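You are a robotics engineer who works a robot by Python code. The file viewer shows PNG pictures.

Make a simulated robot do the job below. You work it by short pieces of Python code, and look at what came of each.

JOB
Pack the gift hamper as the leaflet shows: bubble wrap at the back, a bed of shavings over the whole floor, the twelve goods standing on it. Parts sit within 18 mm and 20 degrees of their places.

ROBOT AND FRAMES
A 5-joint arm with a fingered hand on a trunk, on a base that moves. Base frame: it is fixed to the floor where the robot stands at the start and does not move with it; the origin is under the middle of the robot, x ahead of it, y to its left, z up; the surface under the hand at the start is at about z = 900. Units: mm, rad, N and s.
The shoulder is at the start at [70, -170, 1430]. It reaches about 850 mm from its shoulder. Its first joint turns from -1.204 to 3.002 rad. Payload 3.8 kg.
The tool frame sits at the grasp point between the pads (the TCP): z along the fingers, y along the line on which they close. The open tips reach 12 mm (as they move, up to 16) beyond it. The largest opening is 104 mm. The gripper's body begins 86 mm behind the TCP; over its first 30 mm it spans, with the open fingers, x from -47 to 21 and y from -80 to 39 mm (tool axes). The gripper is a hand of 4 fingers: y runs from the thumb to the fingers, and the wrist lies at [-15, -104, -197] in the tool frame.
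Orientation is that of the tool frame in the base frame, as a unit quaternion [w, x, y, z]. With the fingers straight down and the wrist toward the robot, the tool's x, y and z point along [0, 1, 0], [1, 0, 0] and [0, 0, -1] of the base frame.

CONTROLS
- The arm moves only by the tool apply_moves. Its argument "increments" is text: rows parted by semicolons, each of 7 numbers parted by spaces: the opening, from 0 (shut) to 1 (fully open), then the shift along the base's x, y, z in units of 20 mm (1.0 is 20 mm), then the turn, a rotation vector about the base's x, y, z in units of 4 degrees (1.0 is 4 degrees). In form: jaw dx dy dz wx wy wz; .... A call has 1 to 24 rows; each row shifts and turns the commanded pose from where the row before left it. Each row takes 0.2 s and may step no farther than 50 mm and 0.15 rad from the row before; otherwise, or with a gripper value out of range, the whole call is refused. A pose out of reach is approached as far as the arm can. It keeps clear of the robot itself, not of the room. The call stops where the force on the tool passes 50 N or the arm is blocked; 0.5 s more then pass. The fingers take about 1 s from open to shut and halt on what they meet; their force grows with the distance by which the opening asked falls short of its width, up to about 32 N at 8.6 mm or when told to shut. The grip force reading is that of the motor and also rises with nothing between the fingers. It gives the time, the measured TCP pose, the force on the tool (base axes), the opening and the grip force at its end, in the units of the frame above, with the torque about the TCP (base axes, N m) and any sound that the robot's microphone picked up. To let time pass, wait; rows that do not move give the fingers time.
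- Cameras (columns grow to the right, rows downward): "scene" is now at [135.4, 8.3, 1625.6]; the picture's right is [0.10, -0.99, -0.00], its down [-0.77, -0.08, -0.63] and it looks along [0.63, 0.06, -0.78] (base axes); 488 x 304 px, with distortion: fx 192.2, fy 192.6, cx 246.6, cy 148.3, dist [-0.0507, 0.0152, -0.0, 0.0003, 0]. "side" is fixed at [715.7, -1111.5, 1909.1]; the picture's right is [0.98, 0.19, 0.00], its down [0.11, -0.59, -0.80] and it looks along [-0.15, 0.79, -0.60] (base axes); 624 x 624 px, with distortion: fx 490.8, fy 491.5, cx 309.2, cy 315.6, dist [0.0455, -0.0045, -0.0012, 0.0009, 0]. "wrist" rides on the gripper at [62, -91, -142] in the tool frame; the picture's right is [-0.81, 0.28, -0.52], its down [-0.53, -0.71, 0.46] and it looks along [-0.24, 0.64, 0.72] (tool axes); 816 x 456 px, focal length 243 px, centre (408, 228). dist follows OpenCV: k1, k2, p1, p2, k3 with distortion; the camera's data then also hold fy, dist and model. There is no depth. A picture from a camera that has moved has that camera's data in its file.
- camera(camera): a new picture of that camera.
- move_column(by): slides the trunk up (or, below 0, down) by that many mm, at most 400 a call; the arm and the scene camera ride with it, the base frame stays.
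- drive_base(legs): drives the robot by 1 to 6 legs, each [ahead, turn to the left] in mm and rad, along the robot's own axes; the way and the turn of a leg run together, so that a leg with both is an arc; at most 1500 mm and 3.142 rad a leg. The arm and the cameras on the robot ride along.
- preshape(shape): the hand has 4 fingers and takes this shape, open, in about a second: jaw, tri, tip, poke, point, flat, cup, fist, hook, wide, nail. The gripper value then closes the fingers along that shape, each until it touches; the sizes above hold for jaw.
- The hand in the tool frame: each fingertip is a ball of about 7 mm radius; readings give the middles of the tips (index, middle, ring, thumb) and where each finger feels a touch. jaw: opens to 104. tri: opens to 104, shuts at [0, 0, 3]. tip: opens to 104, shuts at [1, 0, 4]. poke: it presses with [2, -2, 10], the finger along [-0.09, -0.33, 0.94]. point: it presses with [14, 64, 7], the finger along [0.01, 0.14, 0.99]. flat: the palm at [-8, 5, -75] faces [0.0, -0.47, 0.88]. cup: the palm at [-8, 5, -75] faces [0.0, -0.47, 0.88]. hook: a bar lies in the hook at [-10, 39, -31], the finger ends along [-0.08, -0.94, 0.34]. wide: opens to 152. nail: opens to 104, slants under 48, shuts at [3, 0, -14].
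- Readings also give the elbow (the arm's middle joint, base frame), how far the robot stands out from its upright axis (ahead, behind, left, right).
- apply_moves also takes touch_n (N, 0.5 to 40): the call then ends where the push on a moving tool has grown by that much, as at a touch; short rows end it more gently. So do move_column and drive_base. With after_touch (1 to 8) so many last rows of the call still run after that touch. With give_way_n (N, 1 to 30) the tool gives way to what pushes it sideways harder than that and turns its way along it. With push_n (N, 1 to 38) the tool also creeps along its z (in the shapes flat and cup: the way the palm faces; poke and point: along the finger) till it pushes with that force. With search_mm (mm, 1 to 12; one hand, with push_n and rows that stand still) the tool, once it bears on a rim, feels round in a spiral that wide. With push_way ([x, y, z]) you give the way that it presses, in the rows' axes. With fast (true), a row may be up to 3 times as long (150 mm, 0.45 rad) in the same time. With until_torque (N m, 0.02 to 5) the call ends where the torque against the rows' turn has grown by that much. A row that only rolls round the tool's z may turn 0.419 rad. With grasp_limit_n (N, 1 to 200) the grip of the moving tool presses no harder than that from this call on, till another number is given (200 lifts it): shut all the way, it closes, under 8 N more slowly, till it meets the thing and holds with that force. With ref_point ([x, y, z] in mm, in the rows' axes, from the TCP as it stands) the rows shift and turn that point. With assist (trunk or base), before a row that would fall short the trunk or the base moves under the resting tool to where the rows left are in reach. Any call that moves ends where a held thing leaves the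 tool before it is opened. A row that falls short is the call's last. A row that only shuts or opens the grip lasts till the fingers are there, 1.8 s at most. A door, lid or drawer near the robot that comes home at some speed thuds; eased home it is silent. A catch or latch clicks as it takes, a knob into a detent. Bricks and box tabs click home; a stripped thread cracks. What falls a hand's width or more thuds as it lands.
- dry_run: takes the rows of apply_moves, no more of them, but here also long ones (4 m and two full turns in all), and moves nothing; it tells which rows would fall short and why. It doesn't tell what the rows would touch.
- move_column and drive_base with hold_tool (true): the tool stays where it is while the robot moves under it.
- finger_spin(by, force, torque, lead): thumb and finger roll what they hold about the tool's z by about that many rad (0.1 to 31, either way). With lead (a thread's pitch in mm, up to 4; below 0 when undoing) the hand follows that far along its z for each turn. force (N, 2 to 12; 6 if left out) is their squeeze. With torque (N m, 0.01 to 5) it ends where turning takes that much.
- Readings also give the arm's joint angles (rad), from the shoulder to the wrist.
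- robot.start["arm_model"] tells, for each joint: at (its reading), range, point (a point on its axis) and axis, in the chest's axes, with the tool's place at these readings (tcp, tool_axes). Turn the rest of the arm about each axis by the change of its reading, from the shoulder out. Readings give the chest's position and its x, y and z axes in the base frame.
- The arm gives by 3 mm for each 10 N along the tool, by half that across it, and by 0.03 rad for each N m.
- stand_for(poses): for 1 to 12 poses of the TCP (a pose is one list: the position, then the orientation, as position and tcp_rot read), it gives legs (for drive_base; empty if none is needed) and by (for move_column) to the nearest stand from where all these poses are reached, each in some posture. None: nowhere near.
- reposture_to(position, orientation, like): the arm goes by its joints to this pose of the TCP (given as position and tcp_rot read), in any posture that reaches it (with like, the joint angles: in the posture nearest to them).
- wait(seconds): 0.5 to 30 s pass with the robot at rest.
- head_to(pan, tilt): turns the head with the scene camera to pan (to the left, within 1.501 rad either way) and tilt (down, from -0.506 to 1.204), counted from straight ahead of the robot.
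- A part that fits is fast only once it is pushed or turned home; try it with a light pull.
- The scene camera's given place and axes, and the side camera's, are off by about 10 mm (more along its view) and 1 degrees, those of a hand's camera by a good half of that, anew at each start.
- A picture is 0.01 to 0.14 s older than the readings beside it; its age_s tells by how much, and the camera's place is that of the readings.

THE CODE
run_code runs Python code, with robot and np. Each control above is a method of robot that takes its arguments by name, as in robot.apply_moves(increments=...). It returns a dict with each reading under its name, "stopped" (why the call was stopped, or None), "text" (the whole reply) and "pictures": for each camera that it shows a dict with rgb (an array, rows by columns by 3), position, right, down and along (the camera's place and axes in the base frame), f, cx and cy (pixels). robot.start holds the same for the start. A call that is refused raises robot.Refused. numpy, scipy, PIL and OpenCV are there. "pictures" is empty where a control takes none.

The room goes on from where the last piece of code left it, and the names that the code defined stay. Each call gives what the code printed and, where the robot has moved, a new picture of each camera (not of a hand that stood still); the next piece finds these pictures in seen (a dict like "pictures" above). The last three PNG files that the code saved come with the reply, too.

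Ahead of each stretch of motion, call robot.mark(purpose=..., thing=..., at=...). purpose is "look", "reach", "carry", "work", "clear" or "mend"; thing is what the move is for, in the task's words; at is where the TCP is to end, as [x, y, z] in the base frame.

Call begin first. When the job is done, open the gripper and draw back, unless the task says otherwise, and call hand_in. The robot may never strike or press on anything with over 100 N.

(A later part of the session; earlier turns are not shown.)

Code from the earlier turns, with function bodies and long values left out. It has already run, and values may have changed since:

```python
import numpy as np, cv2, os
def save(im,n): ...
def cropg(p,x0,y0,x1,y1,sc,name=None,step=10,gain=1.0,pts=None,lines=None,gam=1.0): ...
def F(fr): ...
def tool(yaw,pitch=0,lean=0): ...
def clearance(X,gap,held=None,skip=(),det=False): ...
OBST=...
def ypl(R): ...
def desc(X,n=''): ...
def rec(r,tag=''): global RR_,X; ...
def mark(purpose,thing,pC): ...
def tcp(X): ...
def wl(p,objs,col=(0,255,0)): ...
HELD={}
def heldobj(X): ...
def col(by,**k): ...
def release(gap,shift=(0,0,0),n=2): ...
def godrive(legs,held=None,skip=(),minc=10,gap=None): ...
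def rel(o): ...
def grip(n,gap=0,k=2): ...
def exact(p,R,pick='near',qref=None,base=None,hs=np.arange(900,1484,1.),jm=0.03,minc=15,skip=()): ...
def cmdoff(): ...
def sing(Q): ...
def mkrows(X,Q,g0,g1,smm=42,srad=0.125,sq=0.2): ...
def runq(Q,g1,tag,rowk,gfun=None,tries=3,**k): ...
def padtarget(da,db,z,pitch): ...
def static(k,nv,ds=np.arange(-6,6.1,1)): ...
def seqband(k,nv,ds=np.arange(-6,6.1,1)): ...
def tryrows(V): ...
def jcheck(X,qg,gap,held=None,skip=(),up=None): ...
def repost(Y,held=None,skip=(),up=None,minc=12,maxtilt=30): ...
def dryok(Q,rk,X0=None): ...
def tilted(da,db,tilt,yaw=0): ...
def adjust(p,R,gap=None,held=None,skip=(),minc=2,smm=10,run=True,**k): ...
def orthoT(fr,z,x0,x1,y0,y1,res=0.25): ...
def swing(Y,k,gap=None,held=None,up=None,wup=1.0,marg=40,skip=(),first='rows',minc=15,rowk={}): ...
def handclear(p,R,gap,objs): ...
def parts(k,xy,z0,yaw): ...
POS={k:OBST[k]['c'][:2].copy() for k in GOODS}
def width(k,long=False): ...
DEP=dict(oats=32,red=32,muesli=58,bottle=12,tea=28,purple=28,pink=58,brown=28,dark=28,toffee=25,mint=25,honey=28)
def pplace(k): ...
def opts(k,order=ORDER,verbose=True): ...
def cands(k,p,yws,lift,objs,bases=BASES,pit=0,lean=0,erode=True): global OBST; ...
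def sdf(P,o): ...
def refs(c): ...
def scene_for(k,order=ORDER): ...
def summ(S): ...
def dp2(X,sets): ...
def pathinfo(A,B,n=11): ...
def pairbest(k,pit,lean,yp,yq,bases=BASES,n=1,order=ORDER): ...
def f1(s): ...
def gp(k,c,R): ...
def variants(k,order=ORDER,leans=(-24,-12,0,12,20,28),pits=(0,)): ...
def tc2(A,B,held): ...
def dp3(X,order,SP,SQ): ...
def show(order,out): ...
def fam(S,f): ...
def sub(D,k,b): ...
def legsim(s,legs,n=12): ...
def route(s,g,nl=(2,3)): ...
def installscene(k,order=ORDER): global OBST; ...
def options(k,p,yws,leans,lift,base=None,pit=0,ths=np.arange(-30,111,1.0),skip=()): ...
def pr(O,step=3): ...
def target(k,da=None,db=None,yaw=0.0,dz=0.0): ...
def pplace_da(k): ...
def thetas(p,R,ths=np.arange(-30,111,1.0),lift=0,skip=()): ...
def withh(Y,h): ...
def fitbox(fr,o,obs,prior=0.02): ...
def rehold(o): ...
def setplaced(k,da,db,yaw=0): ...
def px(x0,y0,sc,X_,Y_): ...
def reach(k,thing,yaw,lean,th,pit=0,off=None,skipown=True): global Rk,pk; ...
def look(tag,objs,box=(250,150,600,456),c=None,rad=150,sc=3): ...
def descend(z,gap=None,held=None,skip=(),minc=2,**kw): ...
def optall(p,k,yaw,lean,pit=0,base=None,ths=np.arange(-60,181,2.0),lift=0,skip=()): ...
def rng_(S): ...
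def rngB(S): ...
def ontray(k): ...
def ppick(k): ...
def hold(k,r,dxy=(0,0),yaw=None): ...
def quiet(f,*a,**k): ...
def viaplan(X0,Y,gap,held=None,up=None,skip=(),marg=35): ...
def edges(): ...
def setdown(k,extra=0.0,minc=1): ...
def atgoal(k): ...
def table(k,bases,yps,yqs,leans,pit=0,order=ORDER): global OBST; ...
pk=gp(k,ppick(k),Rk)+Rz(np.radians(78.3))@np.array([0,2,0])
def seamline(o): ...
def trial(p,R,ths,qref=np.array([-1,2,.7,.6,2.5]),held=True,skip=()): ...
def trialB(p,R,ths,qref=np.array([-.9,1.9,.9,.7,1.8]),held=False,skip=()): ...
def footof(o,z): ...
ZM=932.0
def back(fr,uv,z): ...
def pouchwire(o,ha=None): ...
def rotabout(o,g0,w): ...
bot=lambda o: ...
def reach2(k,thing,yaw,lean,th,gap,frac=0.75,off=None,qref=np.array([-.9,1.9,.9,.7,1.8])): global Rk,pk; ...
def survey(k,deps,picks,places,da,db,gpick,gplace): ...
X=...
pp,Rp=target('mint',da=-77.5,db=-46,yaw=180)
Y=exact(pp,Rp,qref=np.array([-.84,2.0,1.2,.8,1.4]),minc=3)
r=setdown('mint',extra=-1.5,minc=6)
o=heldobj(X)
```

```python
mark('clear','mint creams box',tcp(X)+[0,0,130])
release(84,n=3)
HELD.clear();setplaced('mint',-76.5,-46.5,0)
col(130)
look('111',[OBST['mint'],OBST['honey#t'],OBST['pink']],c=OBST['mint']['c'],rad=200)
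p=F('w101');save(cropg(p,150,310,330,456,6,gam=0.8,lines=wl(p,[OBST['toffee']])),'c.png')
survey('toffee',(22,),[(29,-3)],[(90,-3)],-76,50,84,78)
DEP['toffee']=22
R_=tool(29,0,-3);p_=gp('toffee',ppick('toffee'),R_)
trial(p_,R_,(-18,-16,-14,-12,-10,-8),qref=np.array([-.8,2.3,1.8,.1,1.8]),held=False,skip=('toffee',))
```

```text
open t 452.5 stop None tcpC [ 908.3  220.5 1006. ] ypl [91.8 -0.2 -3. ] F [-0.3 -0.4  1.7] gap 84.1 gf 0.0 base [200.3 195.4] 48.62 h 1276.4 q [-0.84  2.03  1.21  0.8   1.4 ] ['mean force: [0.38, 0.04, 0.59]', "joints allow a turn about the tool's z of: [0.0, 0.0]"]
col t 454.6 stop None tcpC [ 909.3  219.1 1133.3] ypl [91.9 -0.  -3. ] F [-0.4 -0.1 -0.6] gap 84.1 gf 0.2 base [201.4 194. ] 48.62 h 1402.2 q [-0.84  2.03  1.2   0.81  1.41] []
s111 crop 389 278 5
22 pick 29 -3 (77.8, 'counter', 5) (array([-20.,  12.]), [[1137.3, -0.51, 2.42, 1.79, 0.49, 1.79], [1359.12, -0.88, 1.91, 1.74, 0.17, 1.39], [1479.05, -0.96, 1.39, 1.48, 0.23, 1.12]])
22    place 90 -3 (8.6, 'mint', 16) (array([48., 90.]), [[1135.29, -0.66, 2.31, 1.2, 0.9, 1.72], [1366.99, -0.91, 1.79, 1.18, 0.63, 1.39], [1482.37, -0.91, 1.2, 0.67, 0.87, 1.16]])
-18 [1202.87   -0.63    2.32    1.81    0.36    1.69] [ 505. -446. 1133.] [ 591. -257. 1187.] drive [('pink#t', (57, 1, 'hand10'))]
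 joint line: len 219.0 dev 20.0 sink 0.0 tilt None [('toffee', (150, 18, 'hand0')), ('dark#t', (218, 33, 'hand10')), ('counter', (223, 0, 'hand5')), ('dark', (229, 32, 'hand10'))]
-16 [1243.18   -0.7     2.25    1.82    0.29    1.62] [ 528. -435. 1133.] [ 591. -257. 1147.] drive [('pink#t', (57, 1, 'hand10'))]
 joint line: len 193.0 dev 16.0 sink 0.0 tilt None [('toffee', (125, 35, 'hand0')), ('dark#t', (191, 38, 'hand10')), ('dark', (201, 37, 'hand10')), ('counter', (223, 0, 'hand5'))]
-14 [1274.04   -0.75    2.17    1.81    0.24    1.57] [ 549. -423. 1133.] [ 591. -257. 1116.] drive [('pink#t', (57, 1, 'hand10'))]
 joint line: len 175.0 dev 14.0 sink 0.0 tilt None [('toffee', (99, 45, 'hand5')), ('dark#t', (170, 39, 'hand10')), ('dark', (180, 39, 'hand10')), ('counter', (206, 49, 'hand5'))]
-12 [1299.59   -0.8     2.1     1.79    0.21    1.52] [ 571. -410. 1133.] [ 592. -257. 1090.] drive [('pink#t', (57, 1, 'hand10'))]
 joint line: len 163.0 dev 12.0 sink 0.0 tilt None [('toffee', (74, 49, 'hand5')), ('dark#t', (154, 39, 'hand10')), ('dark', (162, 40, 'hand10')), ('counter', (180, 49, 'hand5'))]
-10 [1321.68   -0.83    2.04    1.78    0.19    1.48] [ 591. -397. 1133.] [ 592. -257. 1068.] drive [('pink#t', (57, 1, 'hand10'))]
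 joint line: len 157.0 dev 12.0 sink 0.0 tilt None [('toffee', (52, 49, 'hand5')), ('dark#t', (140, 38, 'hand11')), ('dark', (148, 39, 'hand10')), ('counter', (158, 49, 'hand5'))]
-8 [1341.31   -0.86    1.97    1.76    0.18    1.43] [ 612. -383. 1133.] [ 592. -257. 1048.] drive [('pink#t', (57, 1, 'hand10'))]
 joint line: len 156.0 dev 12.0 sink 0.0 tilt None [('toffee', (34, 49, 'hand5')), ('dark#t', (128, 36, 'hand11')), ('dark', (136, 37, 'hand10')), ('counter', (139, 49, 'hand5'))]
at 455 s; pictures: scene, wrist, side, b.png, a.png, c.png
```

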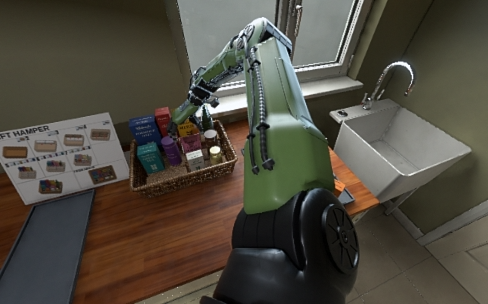

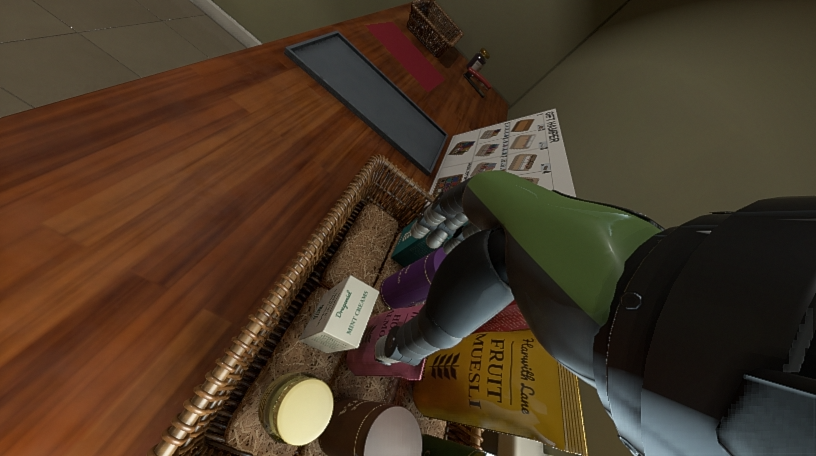

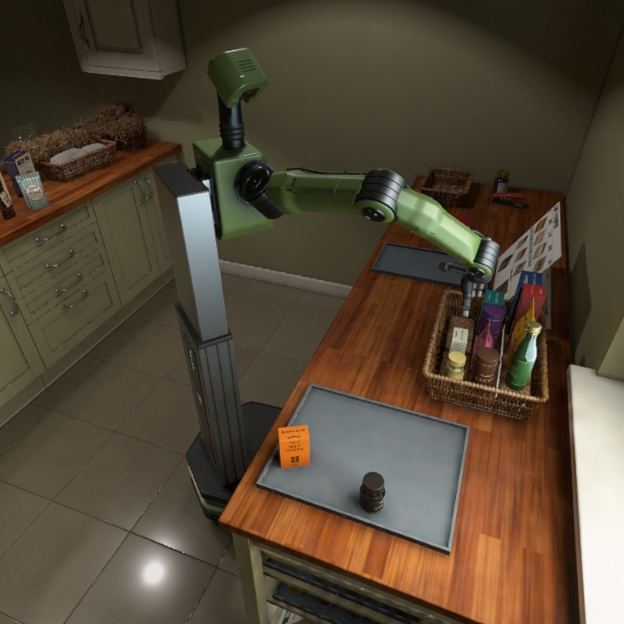

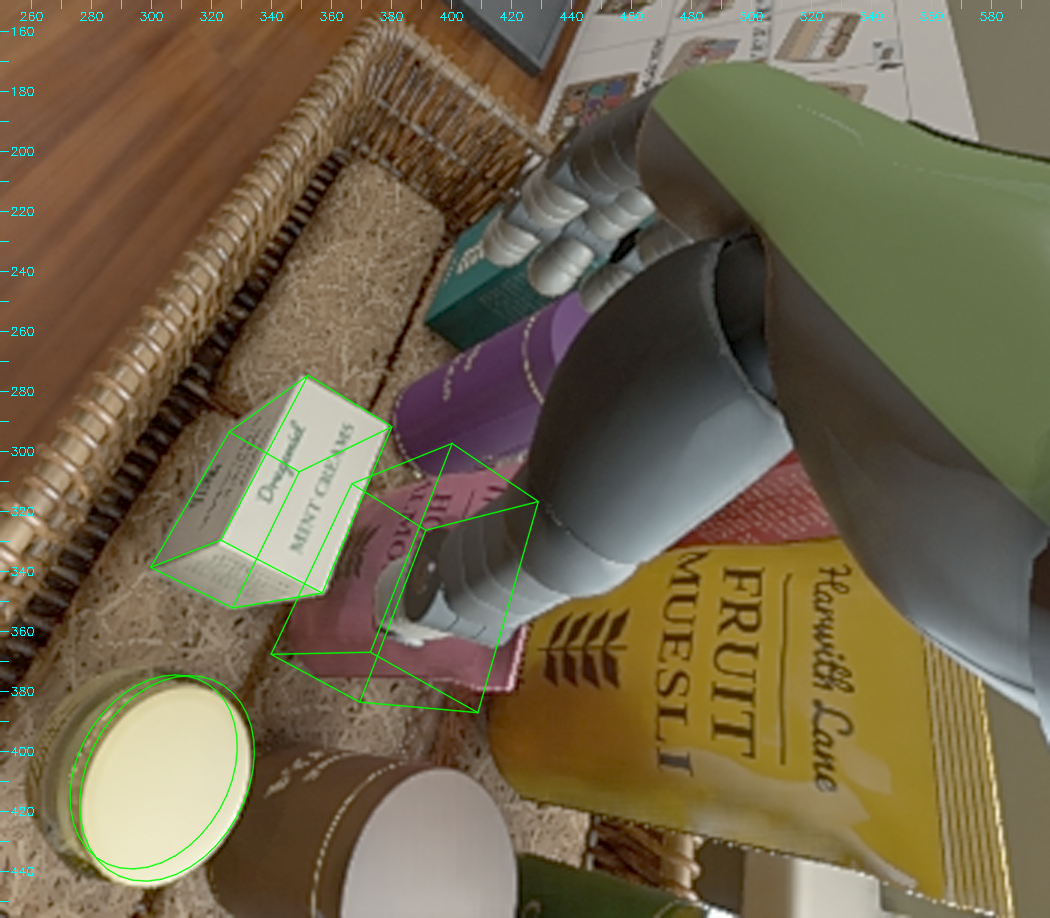

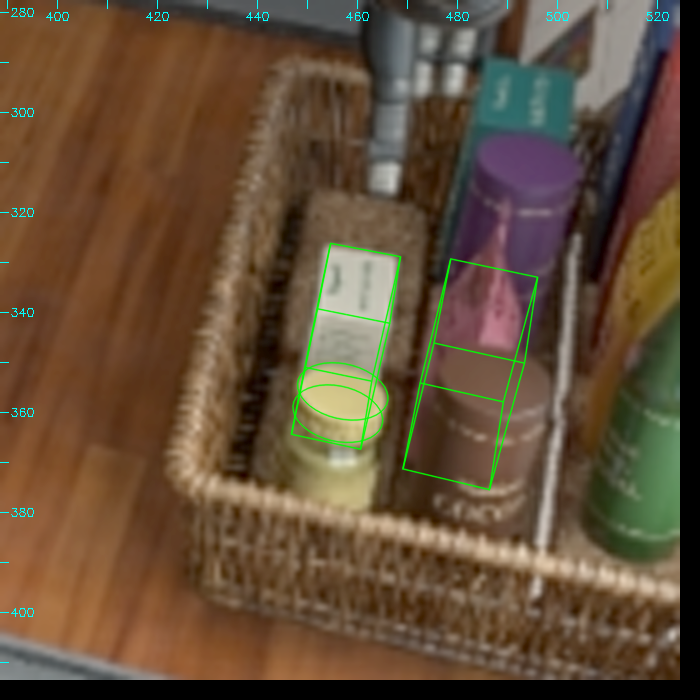

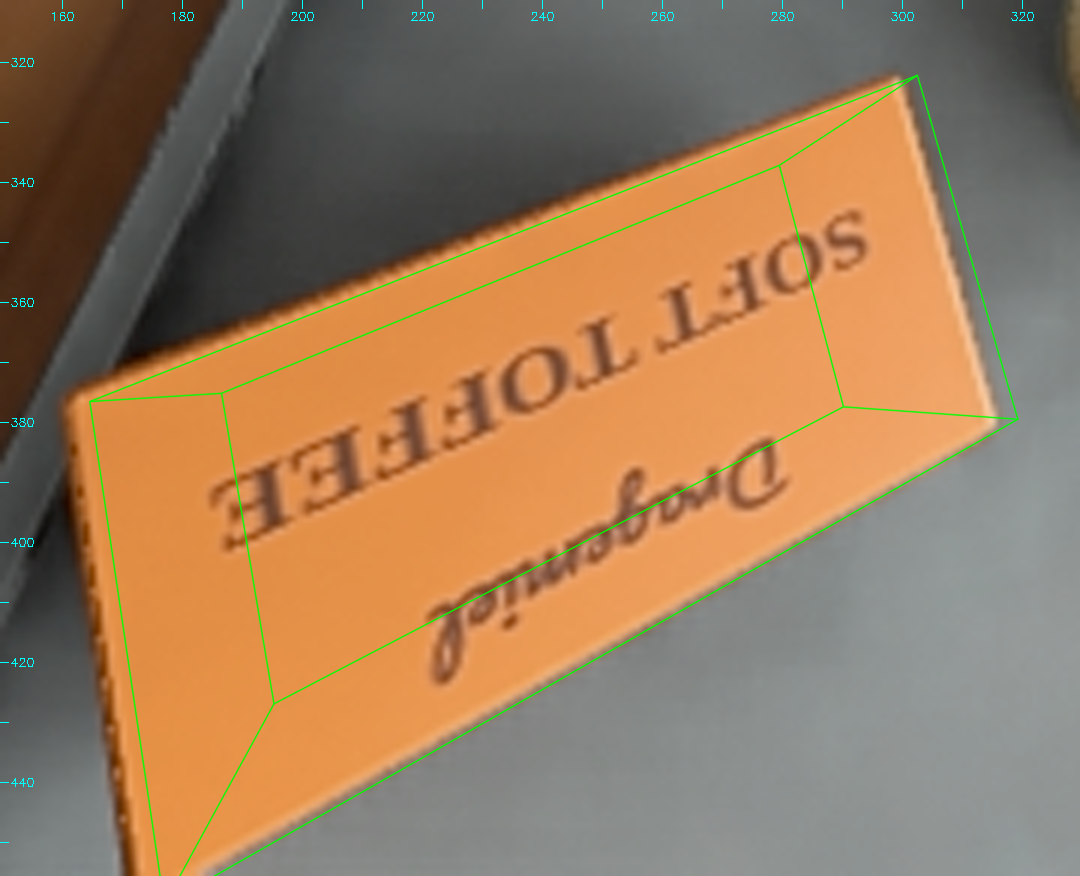

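```python
k='toffee';POS['toffee']=POS['toffee']+[-1.9,-0.2];OBST.update(ontray('toffee'))
R_=tool(29,0,-3)
reach('toffee','toffee box',29,-3,-10.5,off=R_@np.array([-2.5,0,0]))
print(pk)
look('112',[OBST['toffee']],c=OBST['toffee']['c'],rad=160)
```

```text
drive [[0.0, -1.03]] a max 201.0 [('pink#t', (57, 1, 'hand10')), ('purple', (65, 0, 'hand10')), ('brown', (81, 2, 'hand10'))]
drive t 457.8 stop None tcpC [ 583.9 -400.8 1134.8] ypl [32.2 -0.2 -2.8] F [-0.3 -0.3 -0.8] gap 84.1 gf 0.0 base [200.  194.2] -10.6 h 1406.5 q [-0.84  2.03  1.21  0.79  1.41] []
pick base [200. 194.] -10.6 h 1315.0 q [-0.82  2.06  1.77  0.21  1.49] tcp [ 590.8 -259.7  987.7] ypl [29. -0. -3.] elbow [ 316. -305. 1402.]
 joint line: len 154.0 dev 11.0 sink 0.0 tilt None [('toffee', (64, 49, 'hand5')), ('dark#t', (148, 39, 'hand10')), ('dark', (156, 40, 'hand10')), ('counter', (170, 49, 'hand5'))]
repost t 459.3 stop None tcpC [ 590.8 -259.3 1079.7] ypl [29.3 -0.3 -3.3] F [ 0.4 -0.2  0.4] gap 84.1 gf 0.1 base [198.8 194.5] -10.55 h 1406.2 q [-0.82  2.06  1.77  0.21  1.49] []
   off by [-0.   0.3  0.2] [-0.  0. -0.  0. -0.]
[ 590.992 -259.614  987.662]
s112 crop 227 379 5
at 459 s; pictures: scene, wrist, side, b.png, a.png
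```

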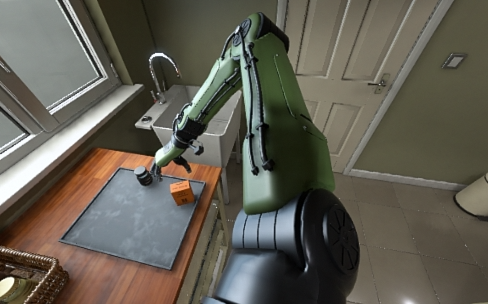

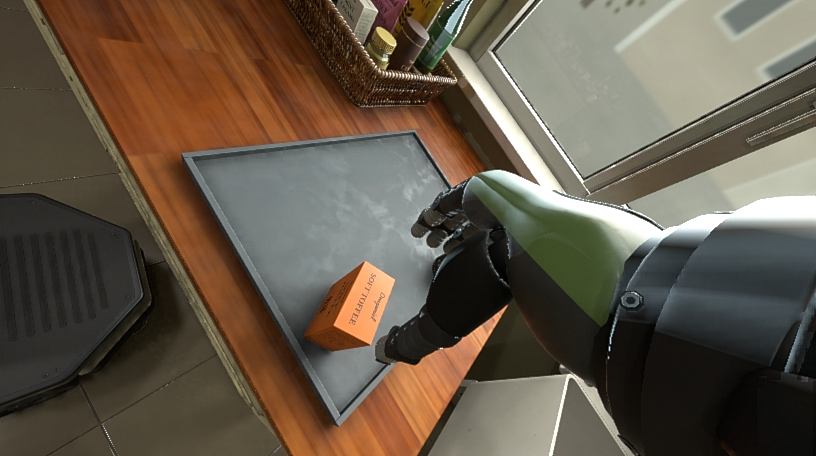

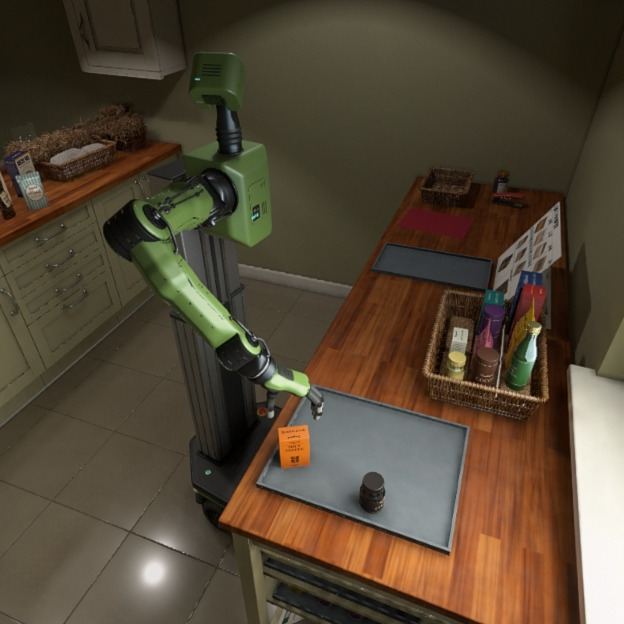

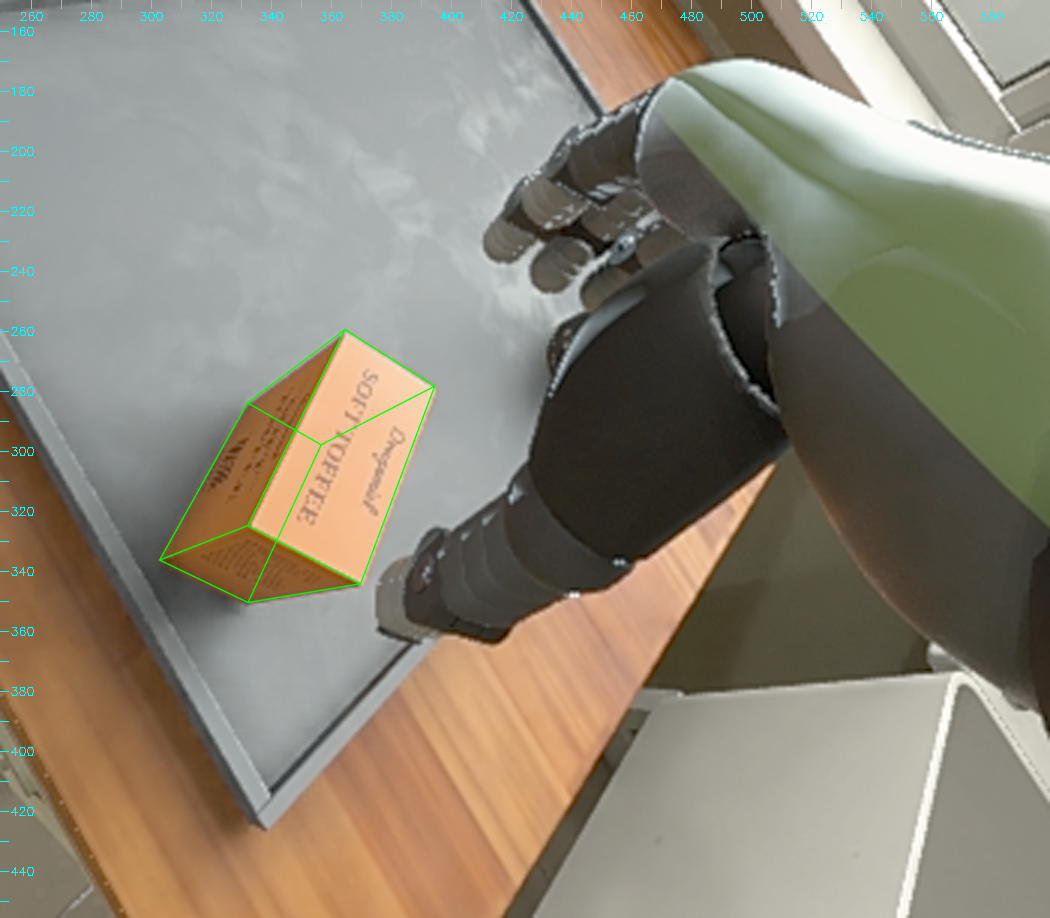

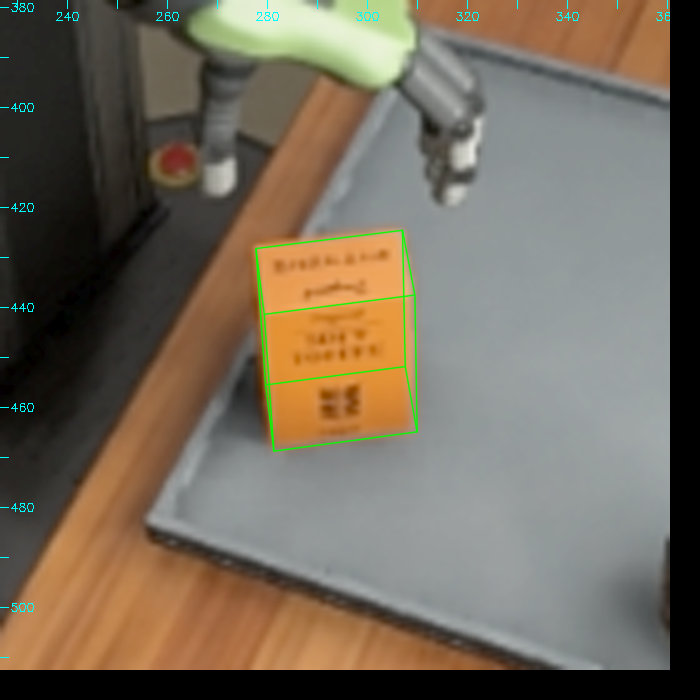

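```python
descend(pk[2]-1,skip=('toffee',),minc=8)
if np.linalg.norm(RR_['force'])<3:
    r=grip(11)
    print([l for l in r['text'].split('\n') if 'fingertips' in l])
look('113',[OBST['toffee']],c=OBST['toffee']['c'],rad=130,box=(300,190,500,390),sc=5)
```

```text
down [('counter', (77, 13, 'hand5')), ('dark', (120, 13, 'hand11')), ('dark#t', (122, 13, 'hand11')), ('basket#n', (322, 13, 'hand2'))]
col t 460.9 stop None tcpC [ 591.5 -259.9  987.8] ypl [29.1  0.1 -3.1] F [0.4 0.4 0.6] gap 84.1 gf 0.0 base [200.  193.7] -10.55 h 1314.1 q [-0.82  2.06  1.77  0.21  1.49] []
grip t 462.4 stop None tcpC [ 590.7 -259.4  986.2] ypl [29.1  0.1 -3.1] F [ 0.3 -0.6 -0.4] gap 64.6 gf 10.7 base [199.7 194.5] -10.55 h 1313.3 q [-0.82  2.06  1.77  0.21  1.48] ['mean force: [0.19, 0.24, 0.14]', 'touch: [[6.0, 34.7, 4.5], [-11.3, 34.1, 3.6], -, [-0.7, -35.7, 2.8]]', "joints allow a turn about the tool's z of: [0.0, 0.0]"]
['fingertips: [[5.7, 38.9, 3.9], [-11.4, 39.1, 4.3], [-26.6, 33.6, 0.7], [0.6, -41.5, 2.2]]']
s113 crop 240 392 6
at 462 s; pictures: scene, wrist, side, b.png, a.png
```

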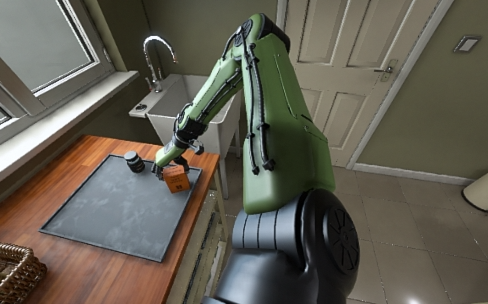

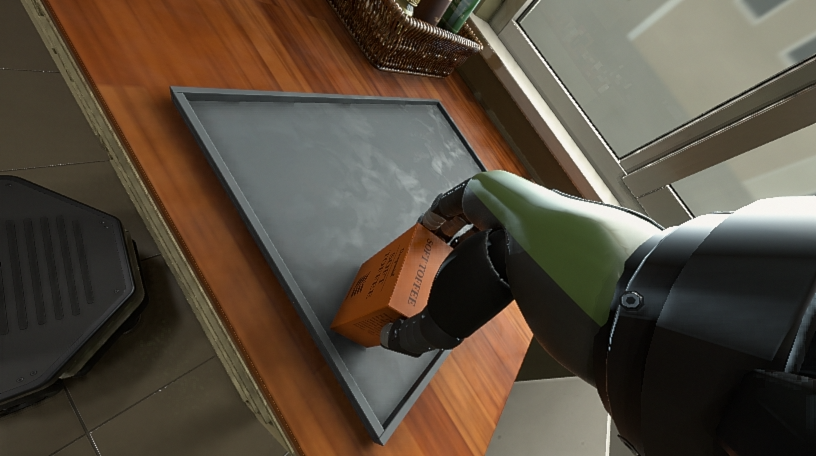

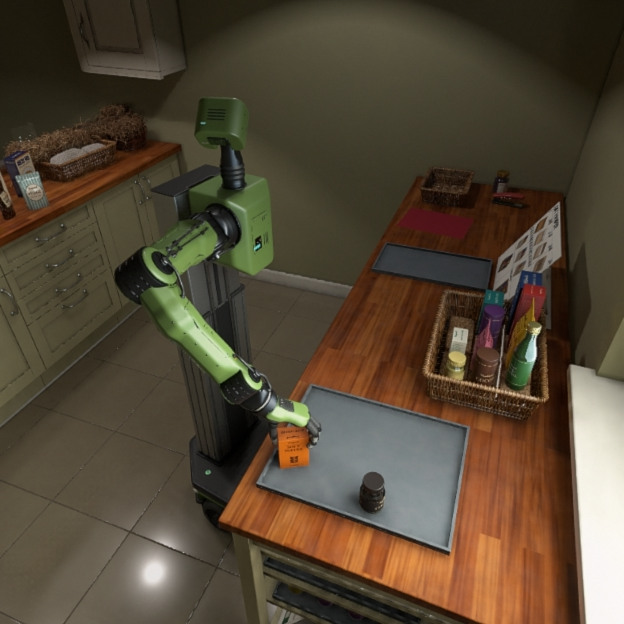

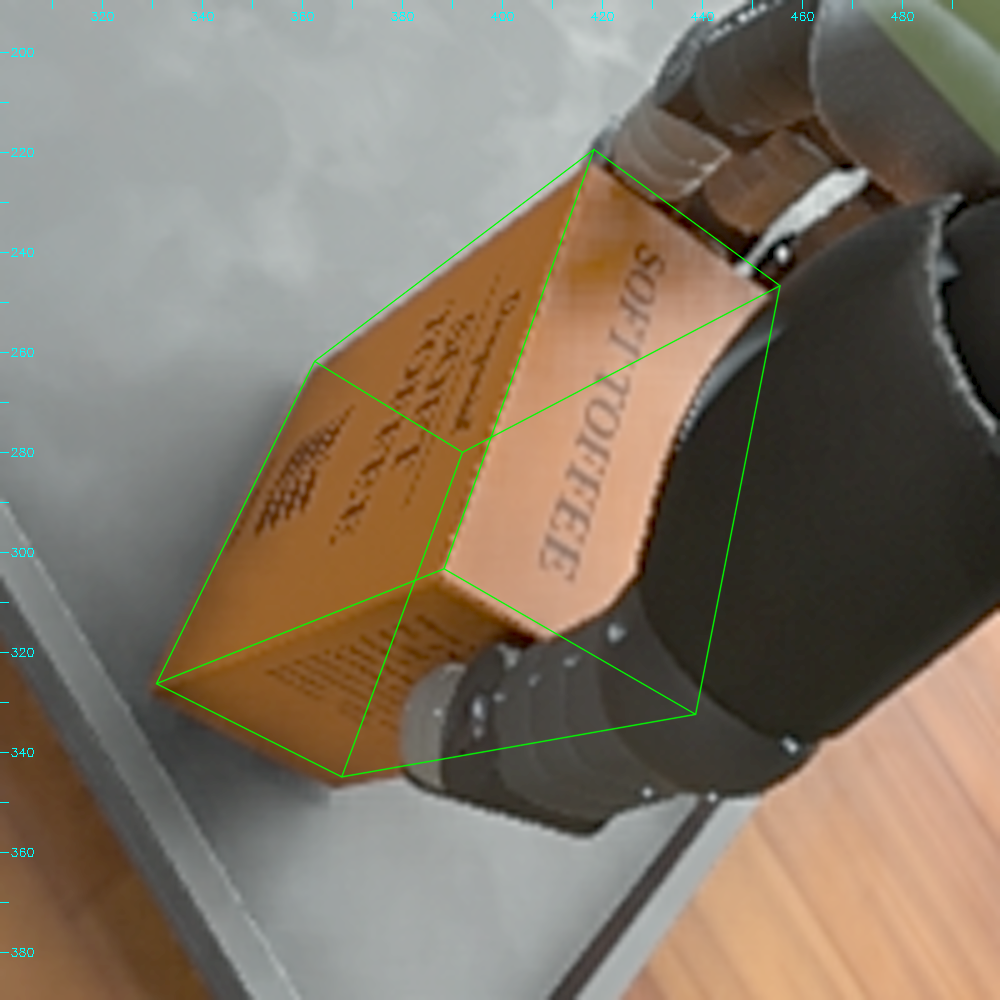

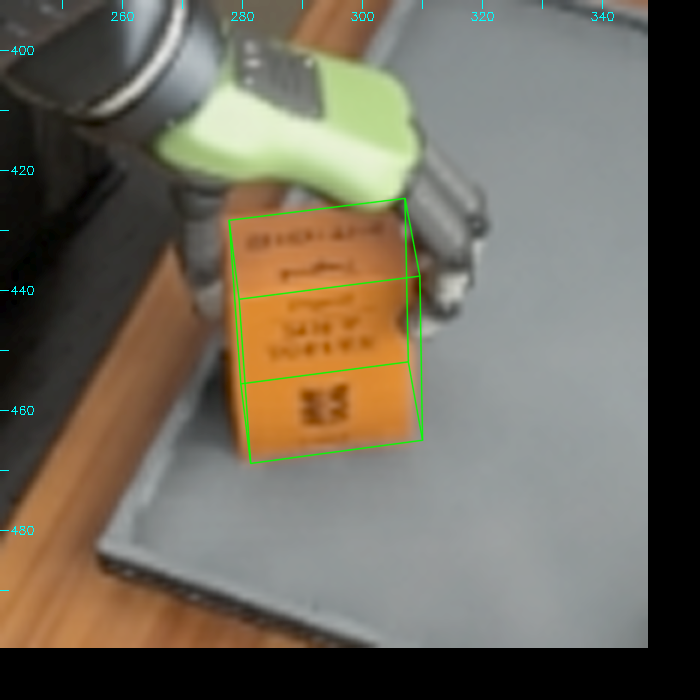

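```python
hold('toffee',r,dxy=(-0.5,-0.3),yaw=118.5);edges()
pp,Rp=target('toffee',da=-76.5,db=49,yaw=180);print(pp,ypl(Rp),handclear(pp,Rp,78,OBST))
mark('carry','toffee box',pp)
r=col(140)
o=heldobj(X)
look('114',[o],c=o['c'],rad=130,box=(300,190,500,390),sc=5)
trial(pp,Rp,(51,54,57,60),qref=np.array([-.88,1.9,1.1,.9,1.4]))
```

```text
width 70.1 mid -0.6
model offset along the closing line -0.5
held toffee [ 0.5 -0.6 29.4] 6
[ 907.669  313.153 1011.2  ] [91.331  0.058 -3.017] (8.2, 'mint', 16)
col t 464.6 stop None tcpC [ 590.9 -259.4 1126.1] ypl [29.1  0.1 -2.9] F [-0.7  0.9 -1.3] gap 65.3 gf 10.9 base [198.9 194.4] -10.55 h 1452.1 q [-0.82  2.06  1.77  0.21  1.49] ['touch: [[6.2, 34.1, 3.6], [-11.5, 33.5, 4.9], -, [-0.2, -36.2, 2.7]]']
s114 crop 233 347 6
51 [1208.36   -0.75    2.19    1.23    0.8     1.62] [ 785.  323. 1126.] [ 908.  313. 1255.] drive [('basket#n', (41, 9, 'held'))]
 joint line: len 181.0 dev 13.0 sink 0.0 tilt 0.1 [('basket#n', (48, 0, 'held')), ('basket#N', (57, 1, 'held')), ('mint', (76, 15, 'held')), ('purple', (84, 32, 'held'))]
54 [1259.72   -0.81    2.08    1.24    0.73    1.55] [ 777.  353. 1126.] [ 908.  313. 1204.] drive [('basket#n', (41, 9, 'held'))]
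 joint line: len 159.0 dev 11.0 sink 0.0 tilt 0.1 [('basket#n', (49, 5, 'held')), ('basket#N', (57, 6, 'held')), ('purple', (61, 45, 'held')), ('pink#t', (65, 49, 'held'))]
57 [1297.13   -0.85    1.99    1.22    0.69    1.49] [ 768.  383. 1126.] [ 908.  313. 1166.] drive [('basket#n', (41, 8, 'held'))]
 joint line: len 163.0 dev 11.0 sink 0.0 tilt 0.1 [('purple', (35, 49, 'held')), ('pink#t', (45, 49, 'held')), ('basket#n', (46, 10, 'held')), ('tea', (46, 49, 'held'))]
60 [1327.16   -0.88    1.91    1.2     0.67    1.44] [ 757.  413. 1126.] [ 908.  313. 1136.] drive [('basket#n', (41, 8, 'held'))]
 joint line: len 183.0 dev 14.0 sink 1.0 tilt 0.2 [('purple', (31, 49, 'held')), ('tea', (32, 49, 'held')), ('basket#n', (40, 14, 'held')), ('mint', (42, 49, 'held'))]
at 465 s; pictures: scene, wrist, side, b.png, a.png
```

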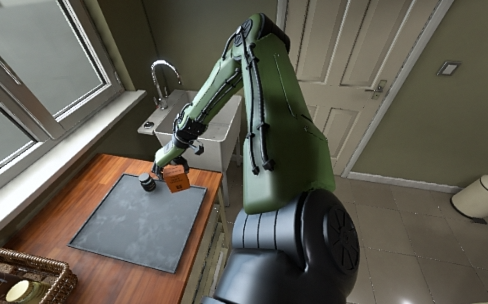

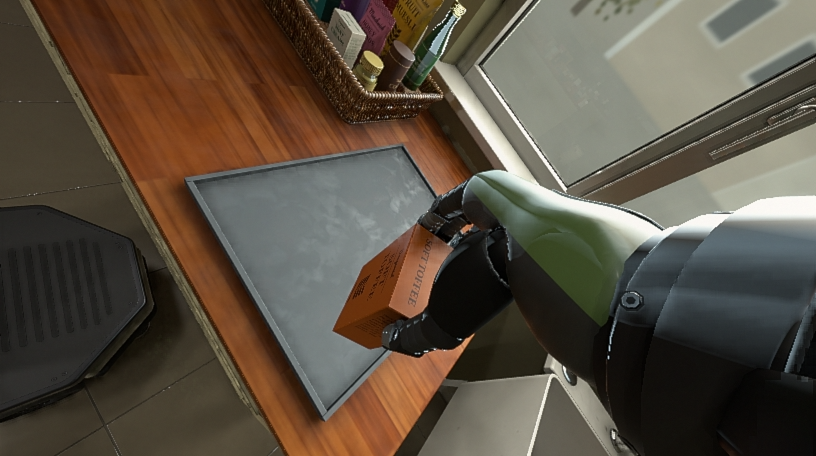

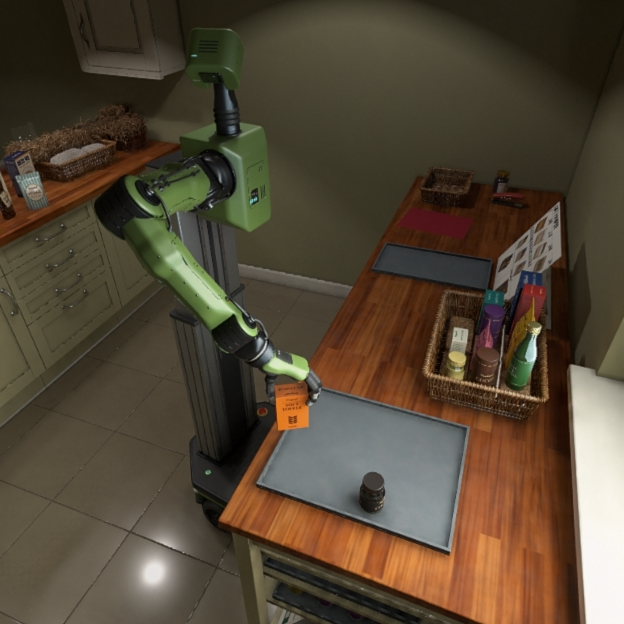

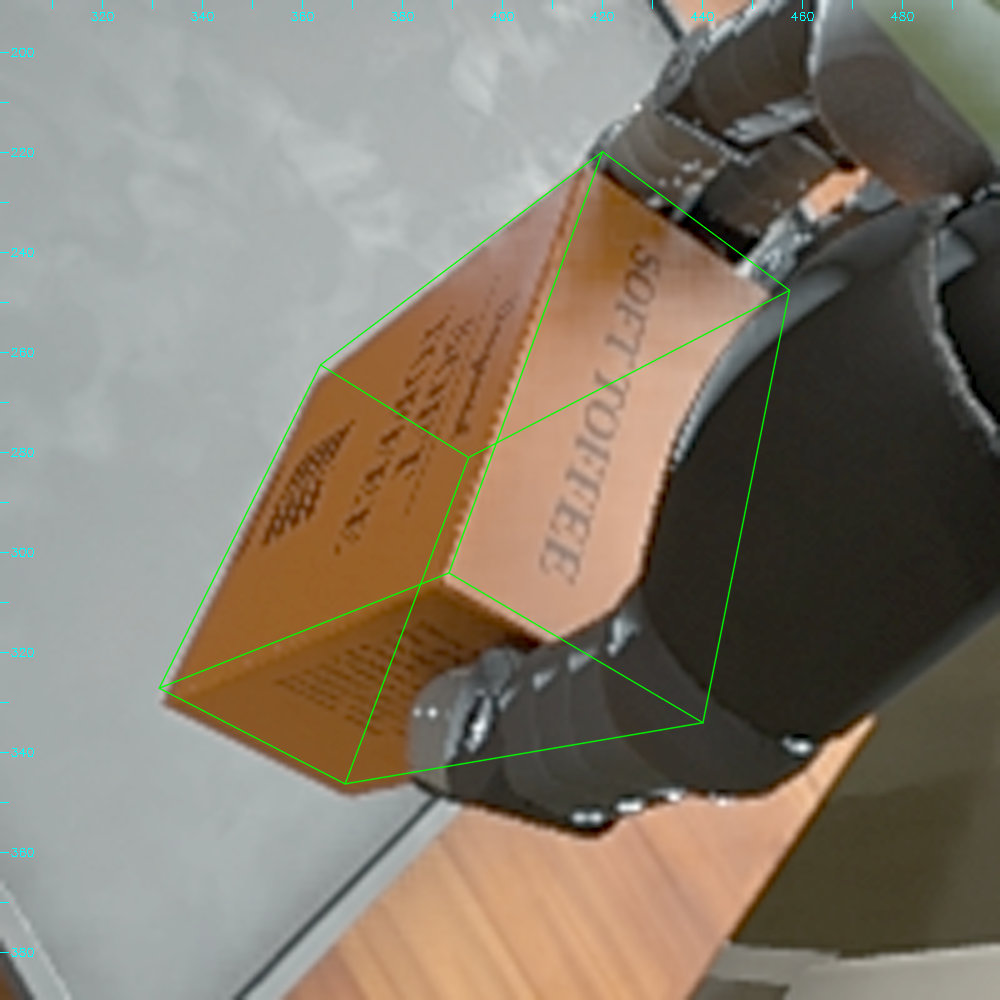

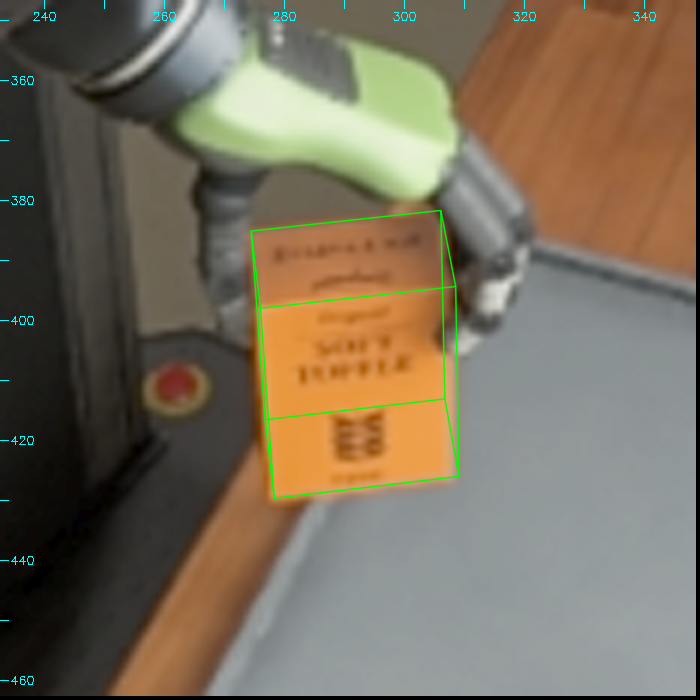

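```python
pp,Rp=target('toffee',da=-76.5,db=50,yaw=180)
godrive([[0,np.radians(56)-X[2]]],held=HELD['S'])
Y=exact(pp,Rp,qref=np.array([-.84,2.0,1.2,.7,1.5]),minc=3);desc(Y,'over')
repost(Y,held=HELD['S'],up=HELD['up'],minc=12)
o=heldobj(X);print(rel(o))
look('115',[o,footof(o,ZM),OBST['mint'],OBST['purple']],c=o['c']-[0,0,80],rad=220)
```

```text
drive [[0.0, 1.16]] a max 199.0 [('basket#n', (41, 9, 'held')), ('basket#r', (48, 6, 'held')), ('basket#N', (49, 9, 'held'))]
drive t 468.1 stop None tcpC [ 766.3  391.9 1128.8] ypl [97.8  0.1 -3. ] F [ 0.2  0.1 -1.8] gap 65.0 gf 11.4 base [201.2 193.1] 58.08 h 1455.9 q [-0.82  2.06  1.77  0.21  1.49] ['touch: [[6.0, 34.1, 4.3], [-10.6, 34.0, 3.9], -, [-0.2, -35.6, 3.8]]']
over base [201. 193.] 58.1 h 1310.0 q [-0.86  1.96  1.23  0.67  1.48] tcp [ 907.6  314.  1011.3] ypl [91.3  0.  -3. ] elbow [ 710.   97. 1373.]
 joint line: len 166.0 dev 11.0 sink 0.0 tilt 0.1 [('purple', (32, 49, 'held')), ('tea', (39, 49, 'held')), ('pink#t', (44, 49, 'held')), ('basket#n', (47, 11, 'held'))]
repost t 470.5 stop None tcpC [ 908.5  314.4 1157.7] ypl [91.2  0.  -3.2] F [-0.8 -0.2 -1.1] gap 64.6 gf 10.8 base [200.9 194.8] 58.03 h 1456.3 q [-0.86  1.96  1.23  0.67  1.47] ['touch: [[6.4, 34.0, 3.8], [-10.5, 33.7, 3.6], -, [-0.2, -35.1, 3.0]]']
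   off by [0.9 0.4 0.5] [-0. -0. -0. -0. -0.]
(array([ -75.5,   50.2, 1128.4]), array([ -0.3,   0.1, 179.9]))
s115 crop 391 234 4
at 470 s; pictures: scene, wrist, side, b.png, a.png
```

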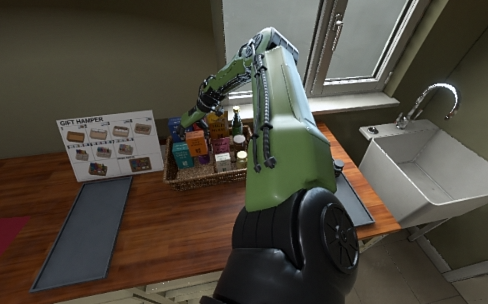

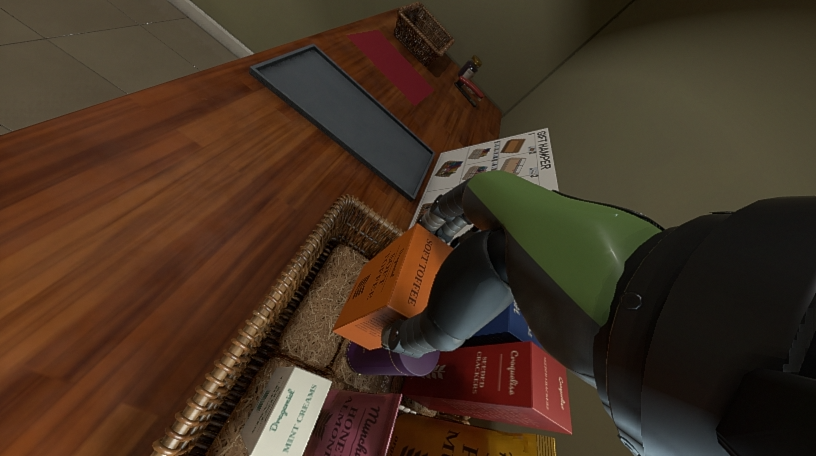

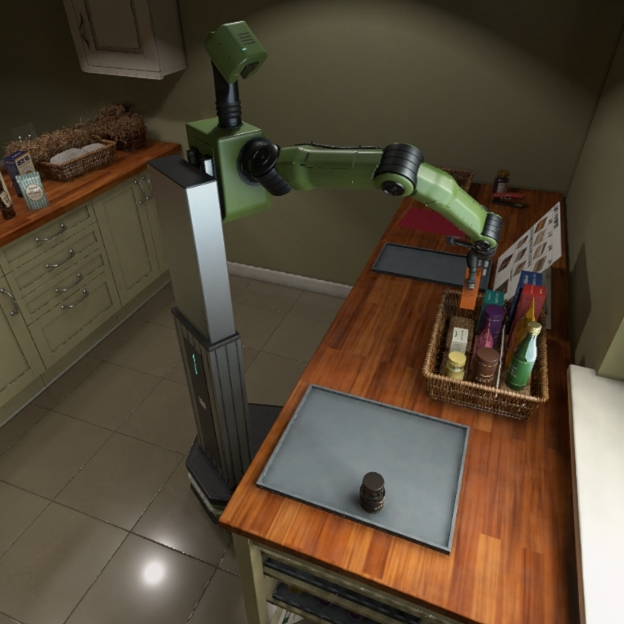

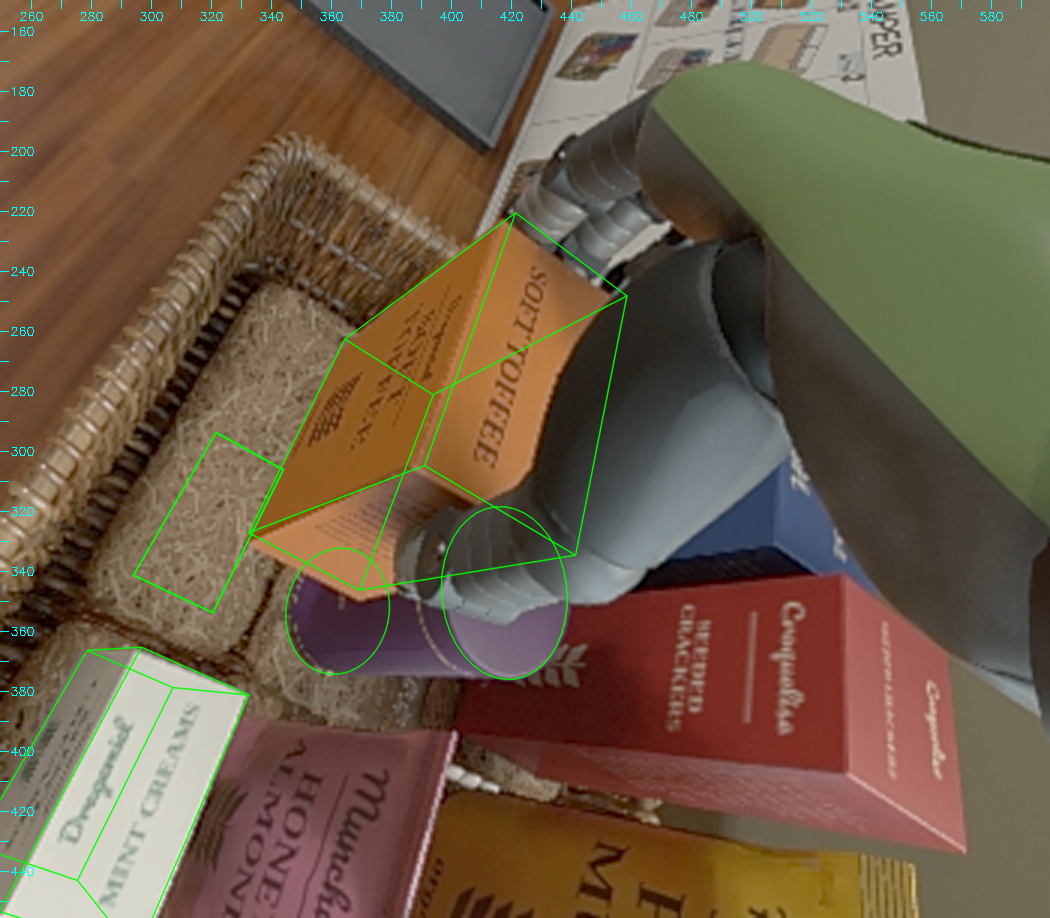

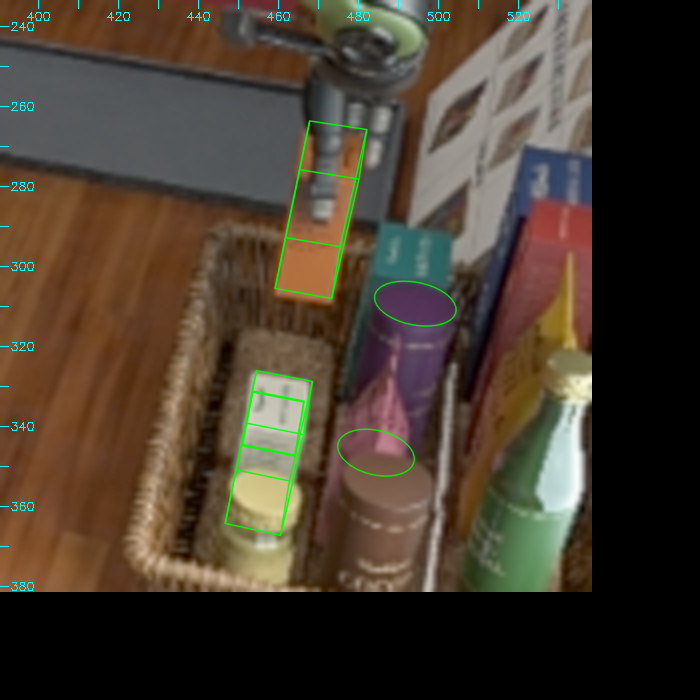

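```python
r=setdown('toffee',extra=-0.8,minc=6)
o=heldobj(X)
for g in (76,78,82): print(g,clearance(np.linspace(X,withh(X,X[3]+140),14),g,None,(),True)[:4])
look('116',[o,OBST['mint'],OBST['purple']],c=o['c'],rad=180)
```

```text
down [('tea', (14, 10, 'hand11')), ('mint', (16, 13, 'hand16')), ('purple', (24, 13, 'hand20')), ('basket#N', (30, 13, 'held'))]
col t 472.8 stop None tcpC [ 908.5  314.9 1011.6] ypl [91.4  0.3 -3.3] F [ 1.2 -1.2  3.8] gap 64.5 gf 10.8 base [199.5 194.5] 58.02 h 1307.3 q [-0.86  1.96  1.22  0.67  1.48] ['touch: [[6.3, 34.1, 3.3], [-11.2, 34.7, 3.1], -, [-1.6, -36.4, 2.4]]']
bottom 932.4 (array([-75.5,  50.8, 982.2]), array([ -0.3,  -0.2, 179.9])) Fz 3.8
76 [('mint', (11, 0, 'hand16')), ('tea', (14, 0, 'hand11')), ('purple', (25, 0, 'hand20')), ('pink', (40, 0, 'hand16'))]
78 [('mint', (10, 0, 'hand16')), ('tea', (14, 0, 'hand11')), ('purple', (25, 0, 'hand20')), ('pink', (40, 0, 'hand16'))]
82 [('mint', (8, 0, 'hand16')), ('tea', (14, 0, 'hand11')), ('purple', (25, 0, 'hand20')), ('pink', (39, 0, 'hand16'))]
s116 crop 402 267 5
at 473 s; pictures: scene, wrist, side, b.png, a.png
```

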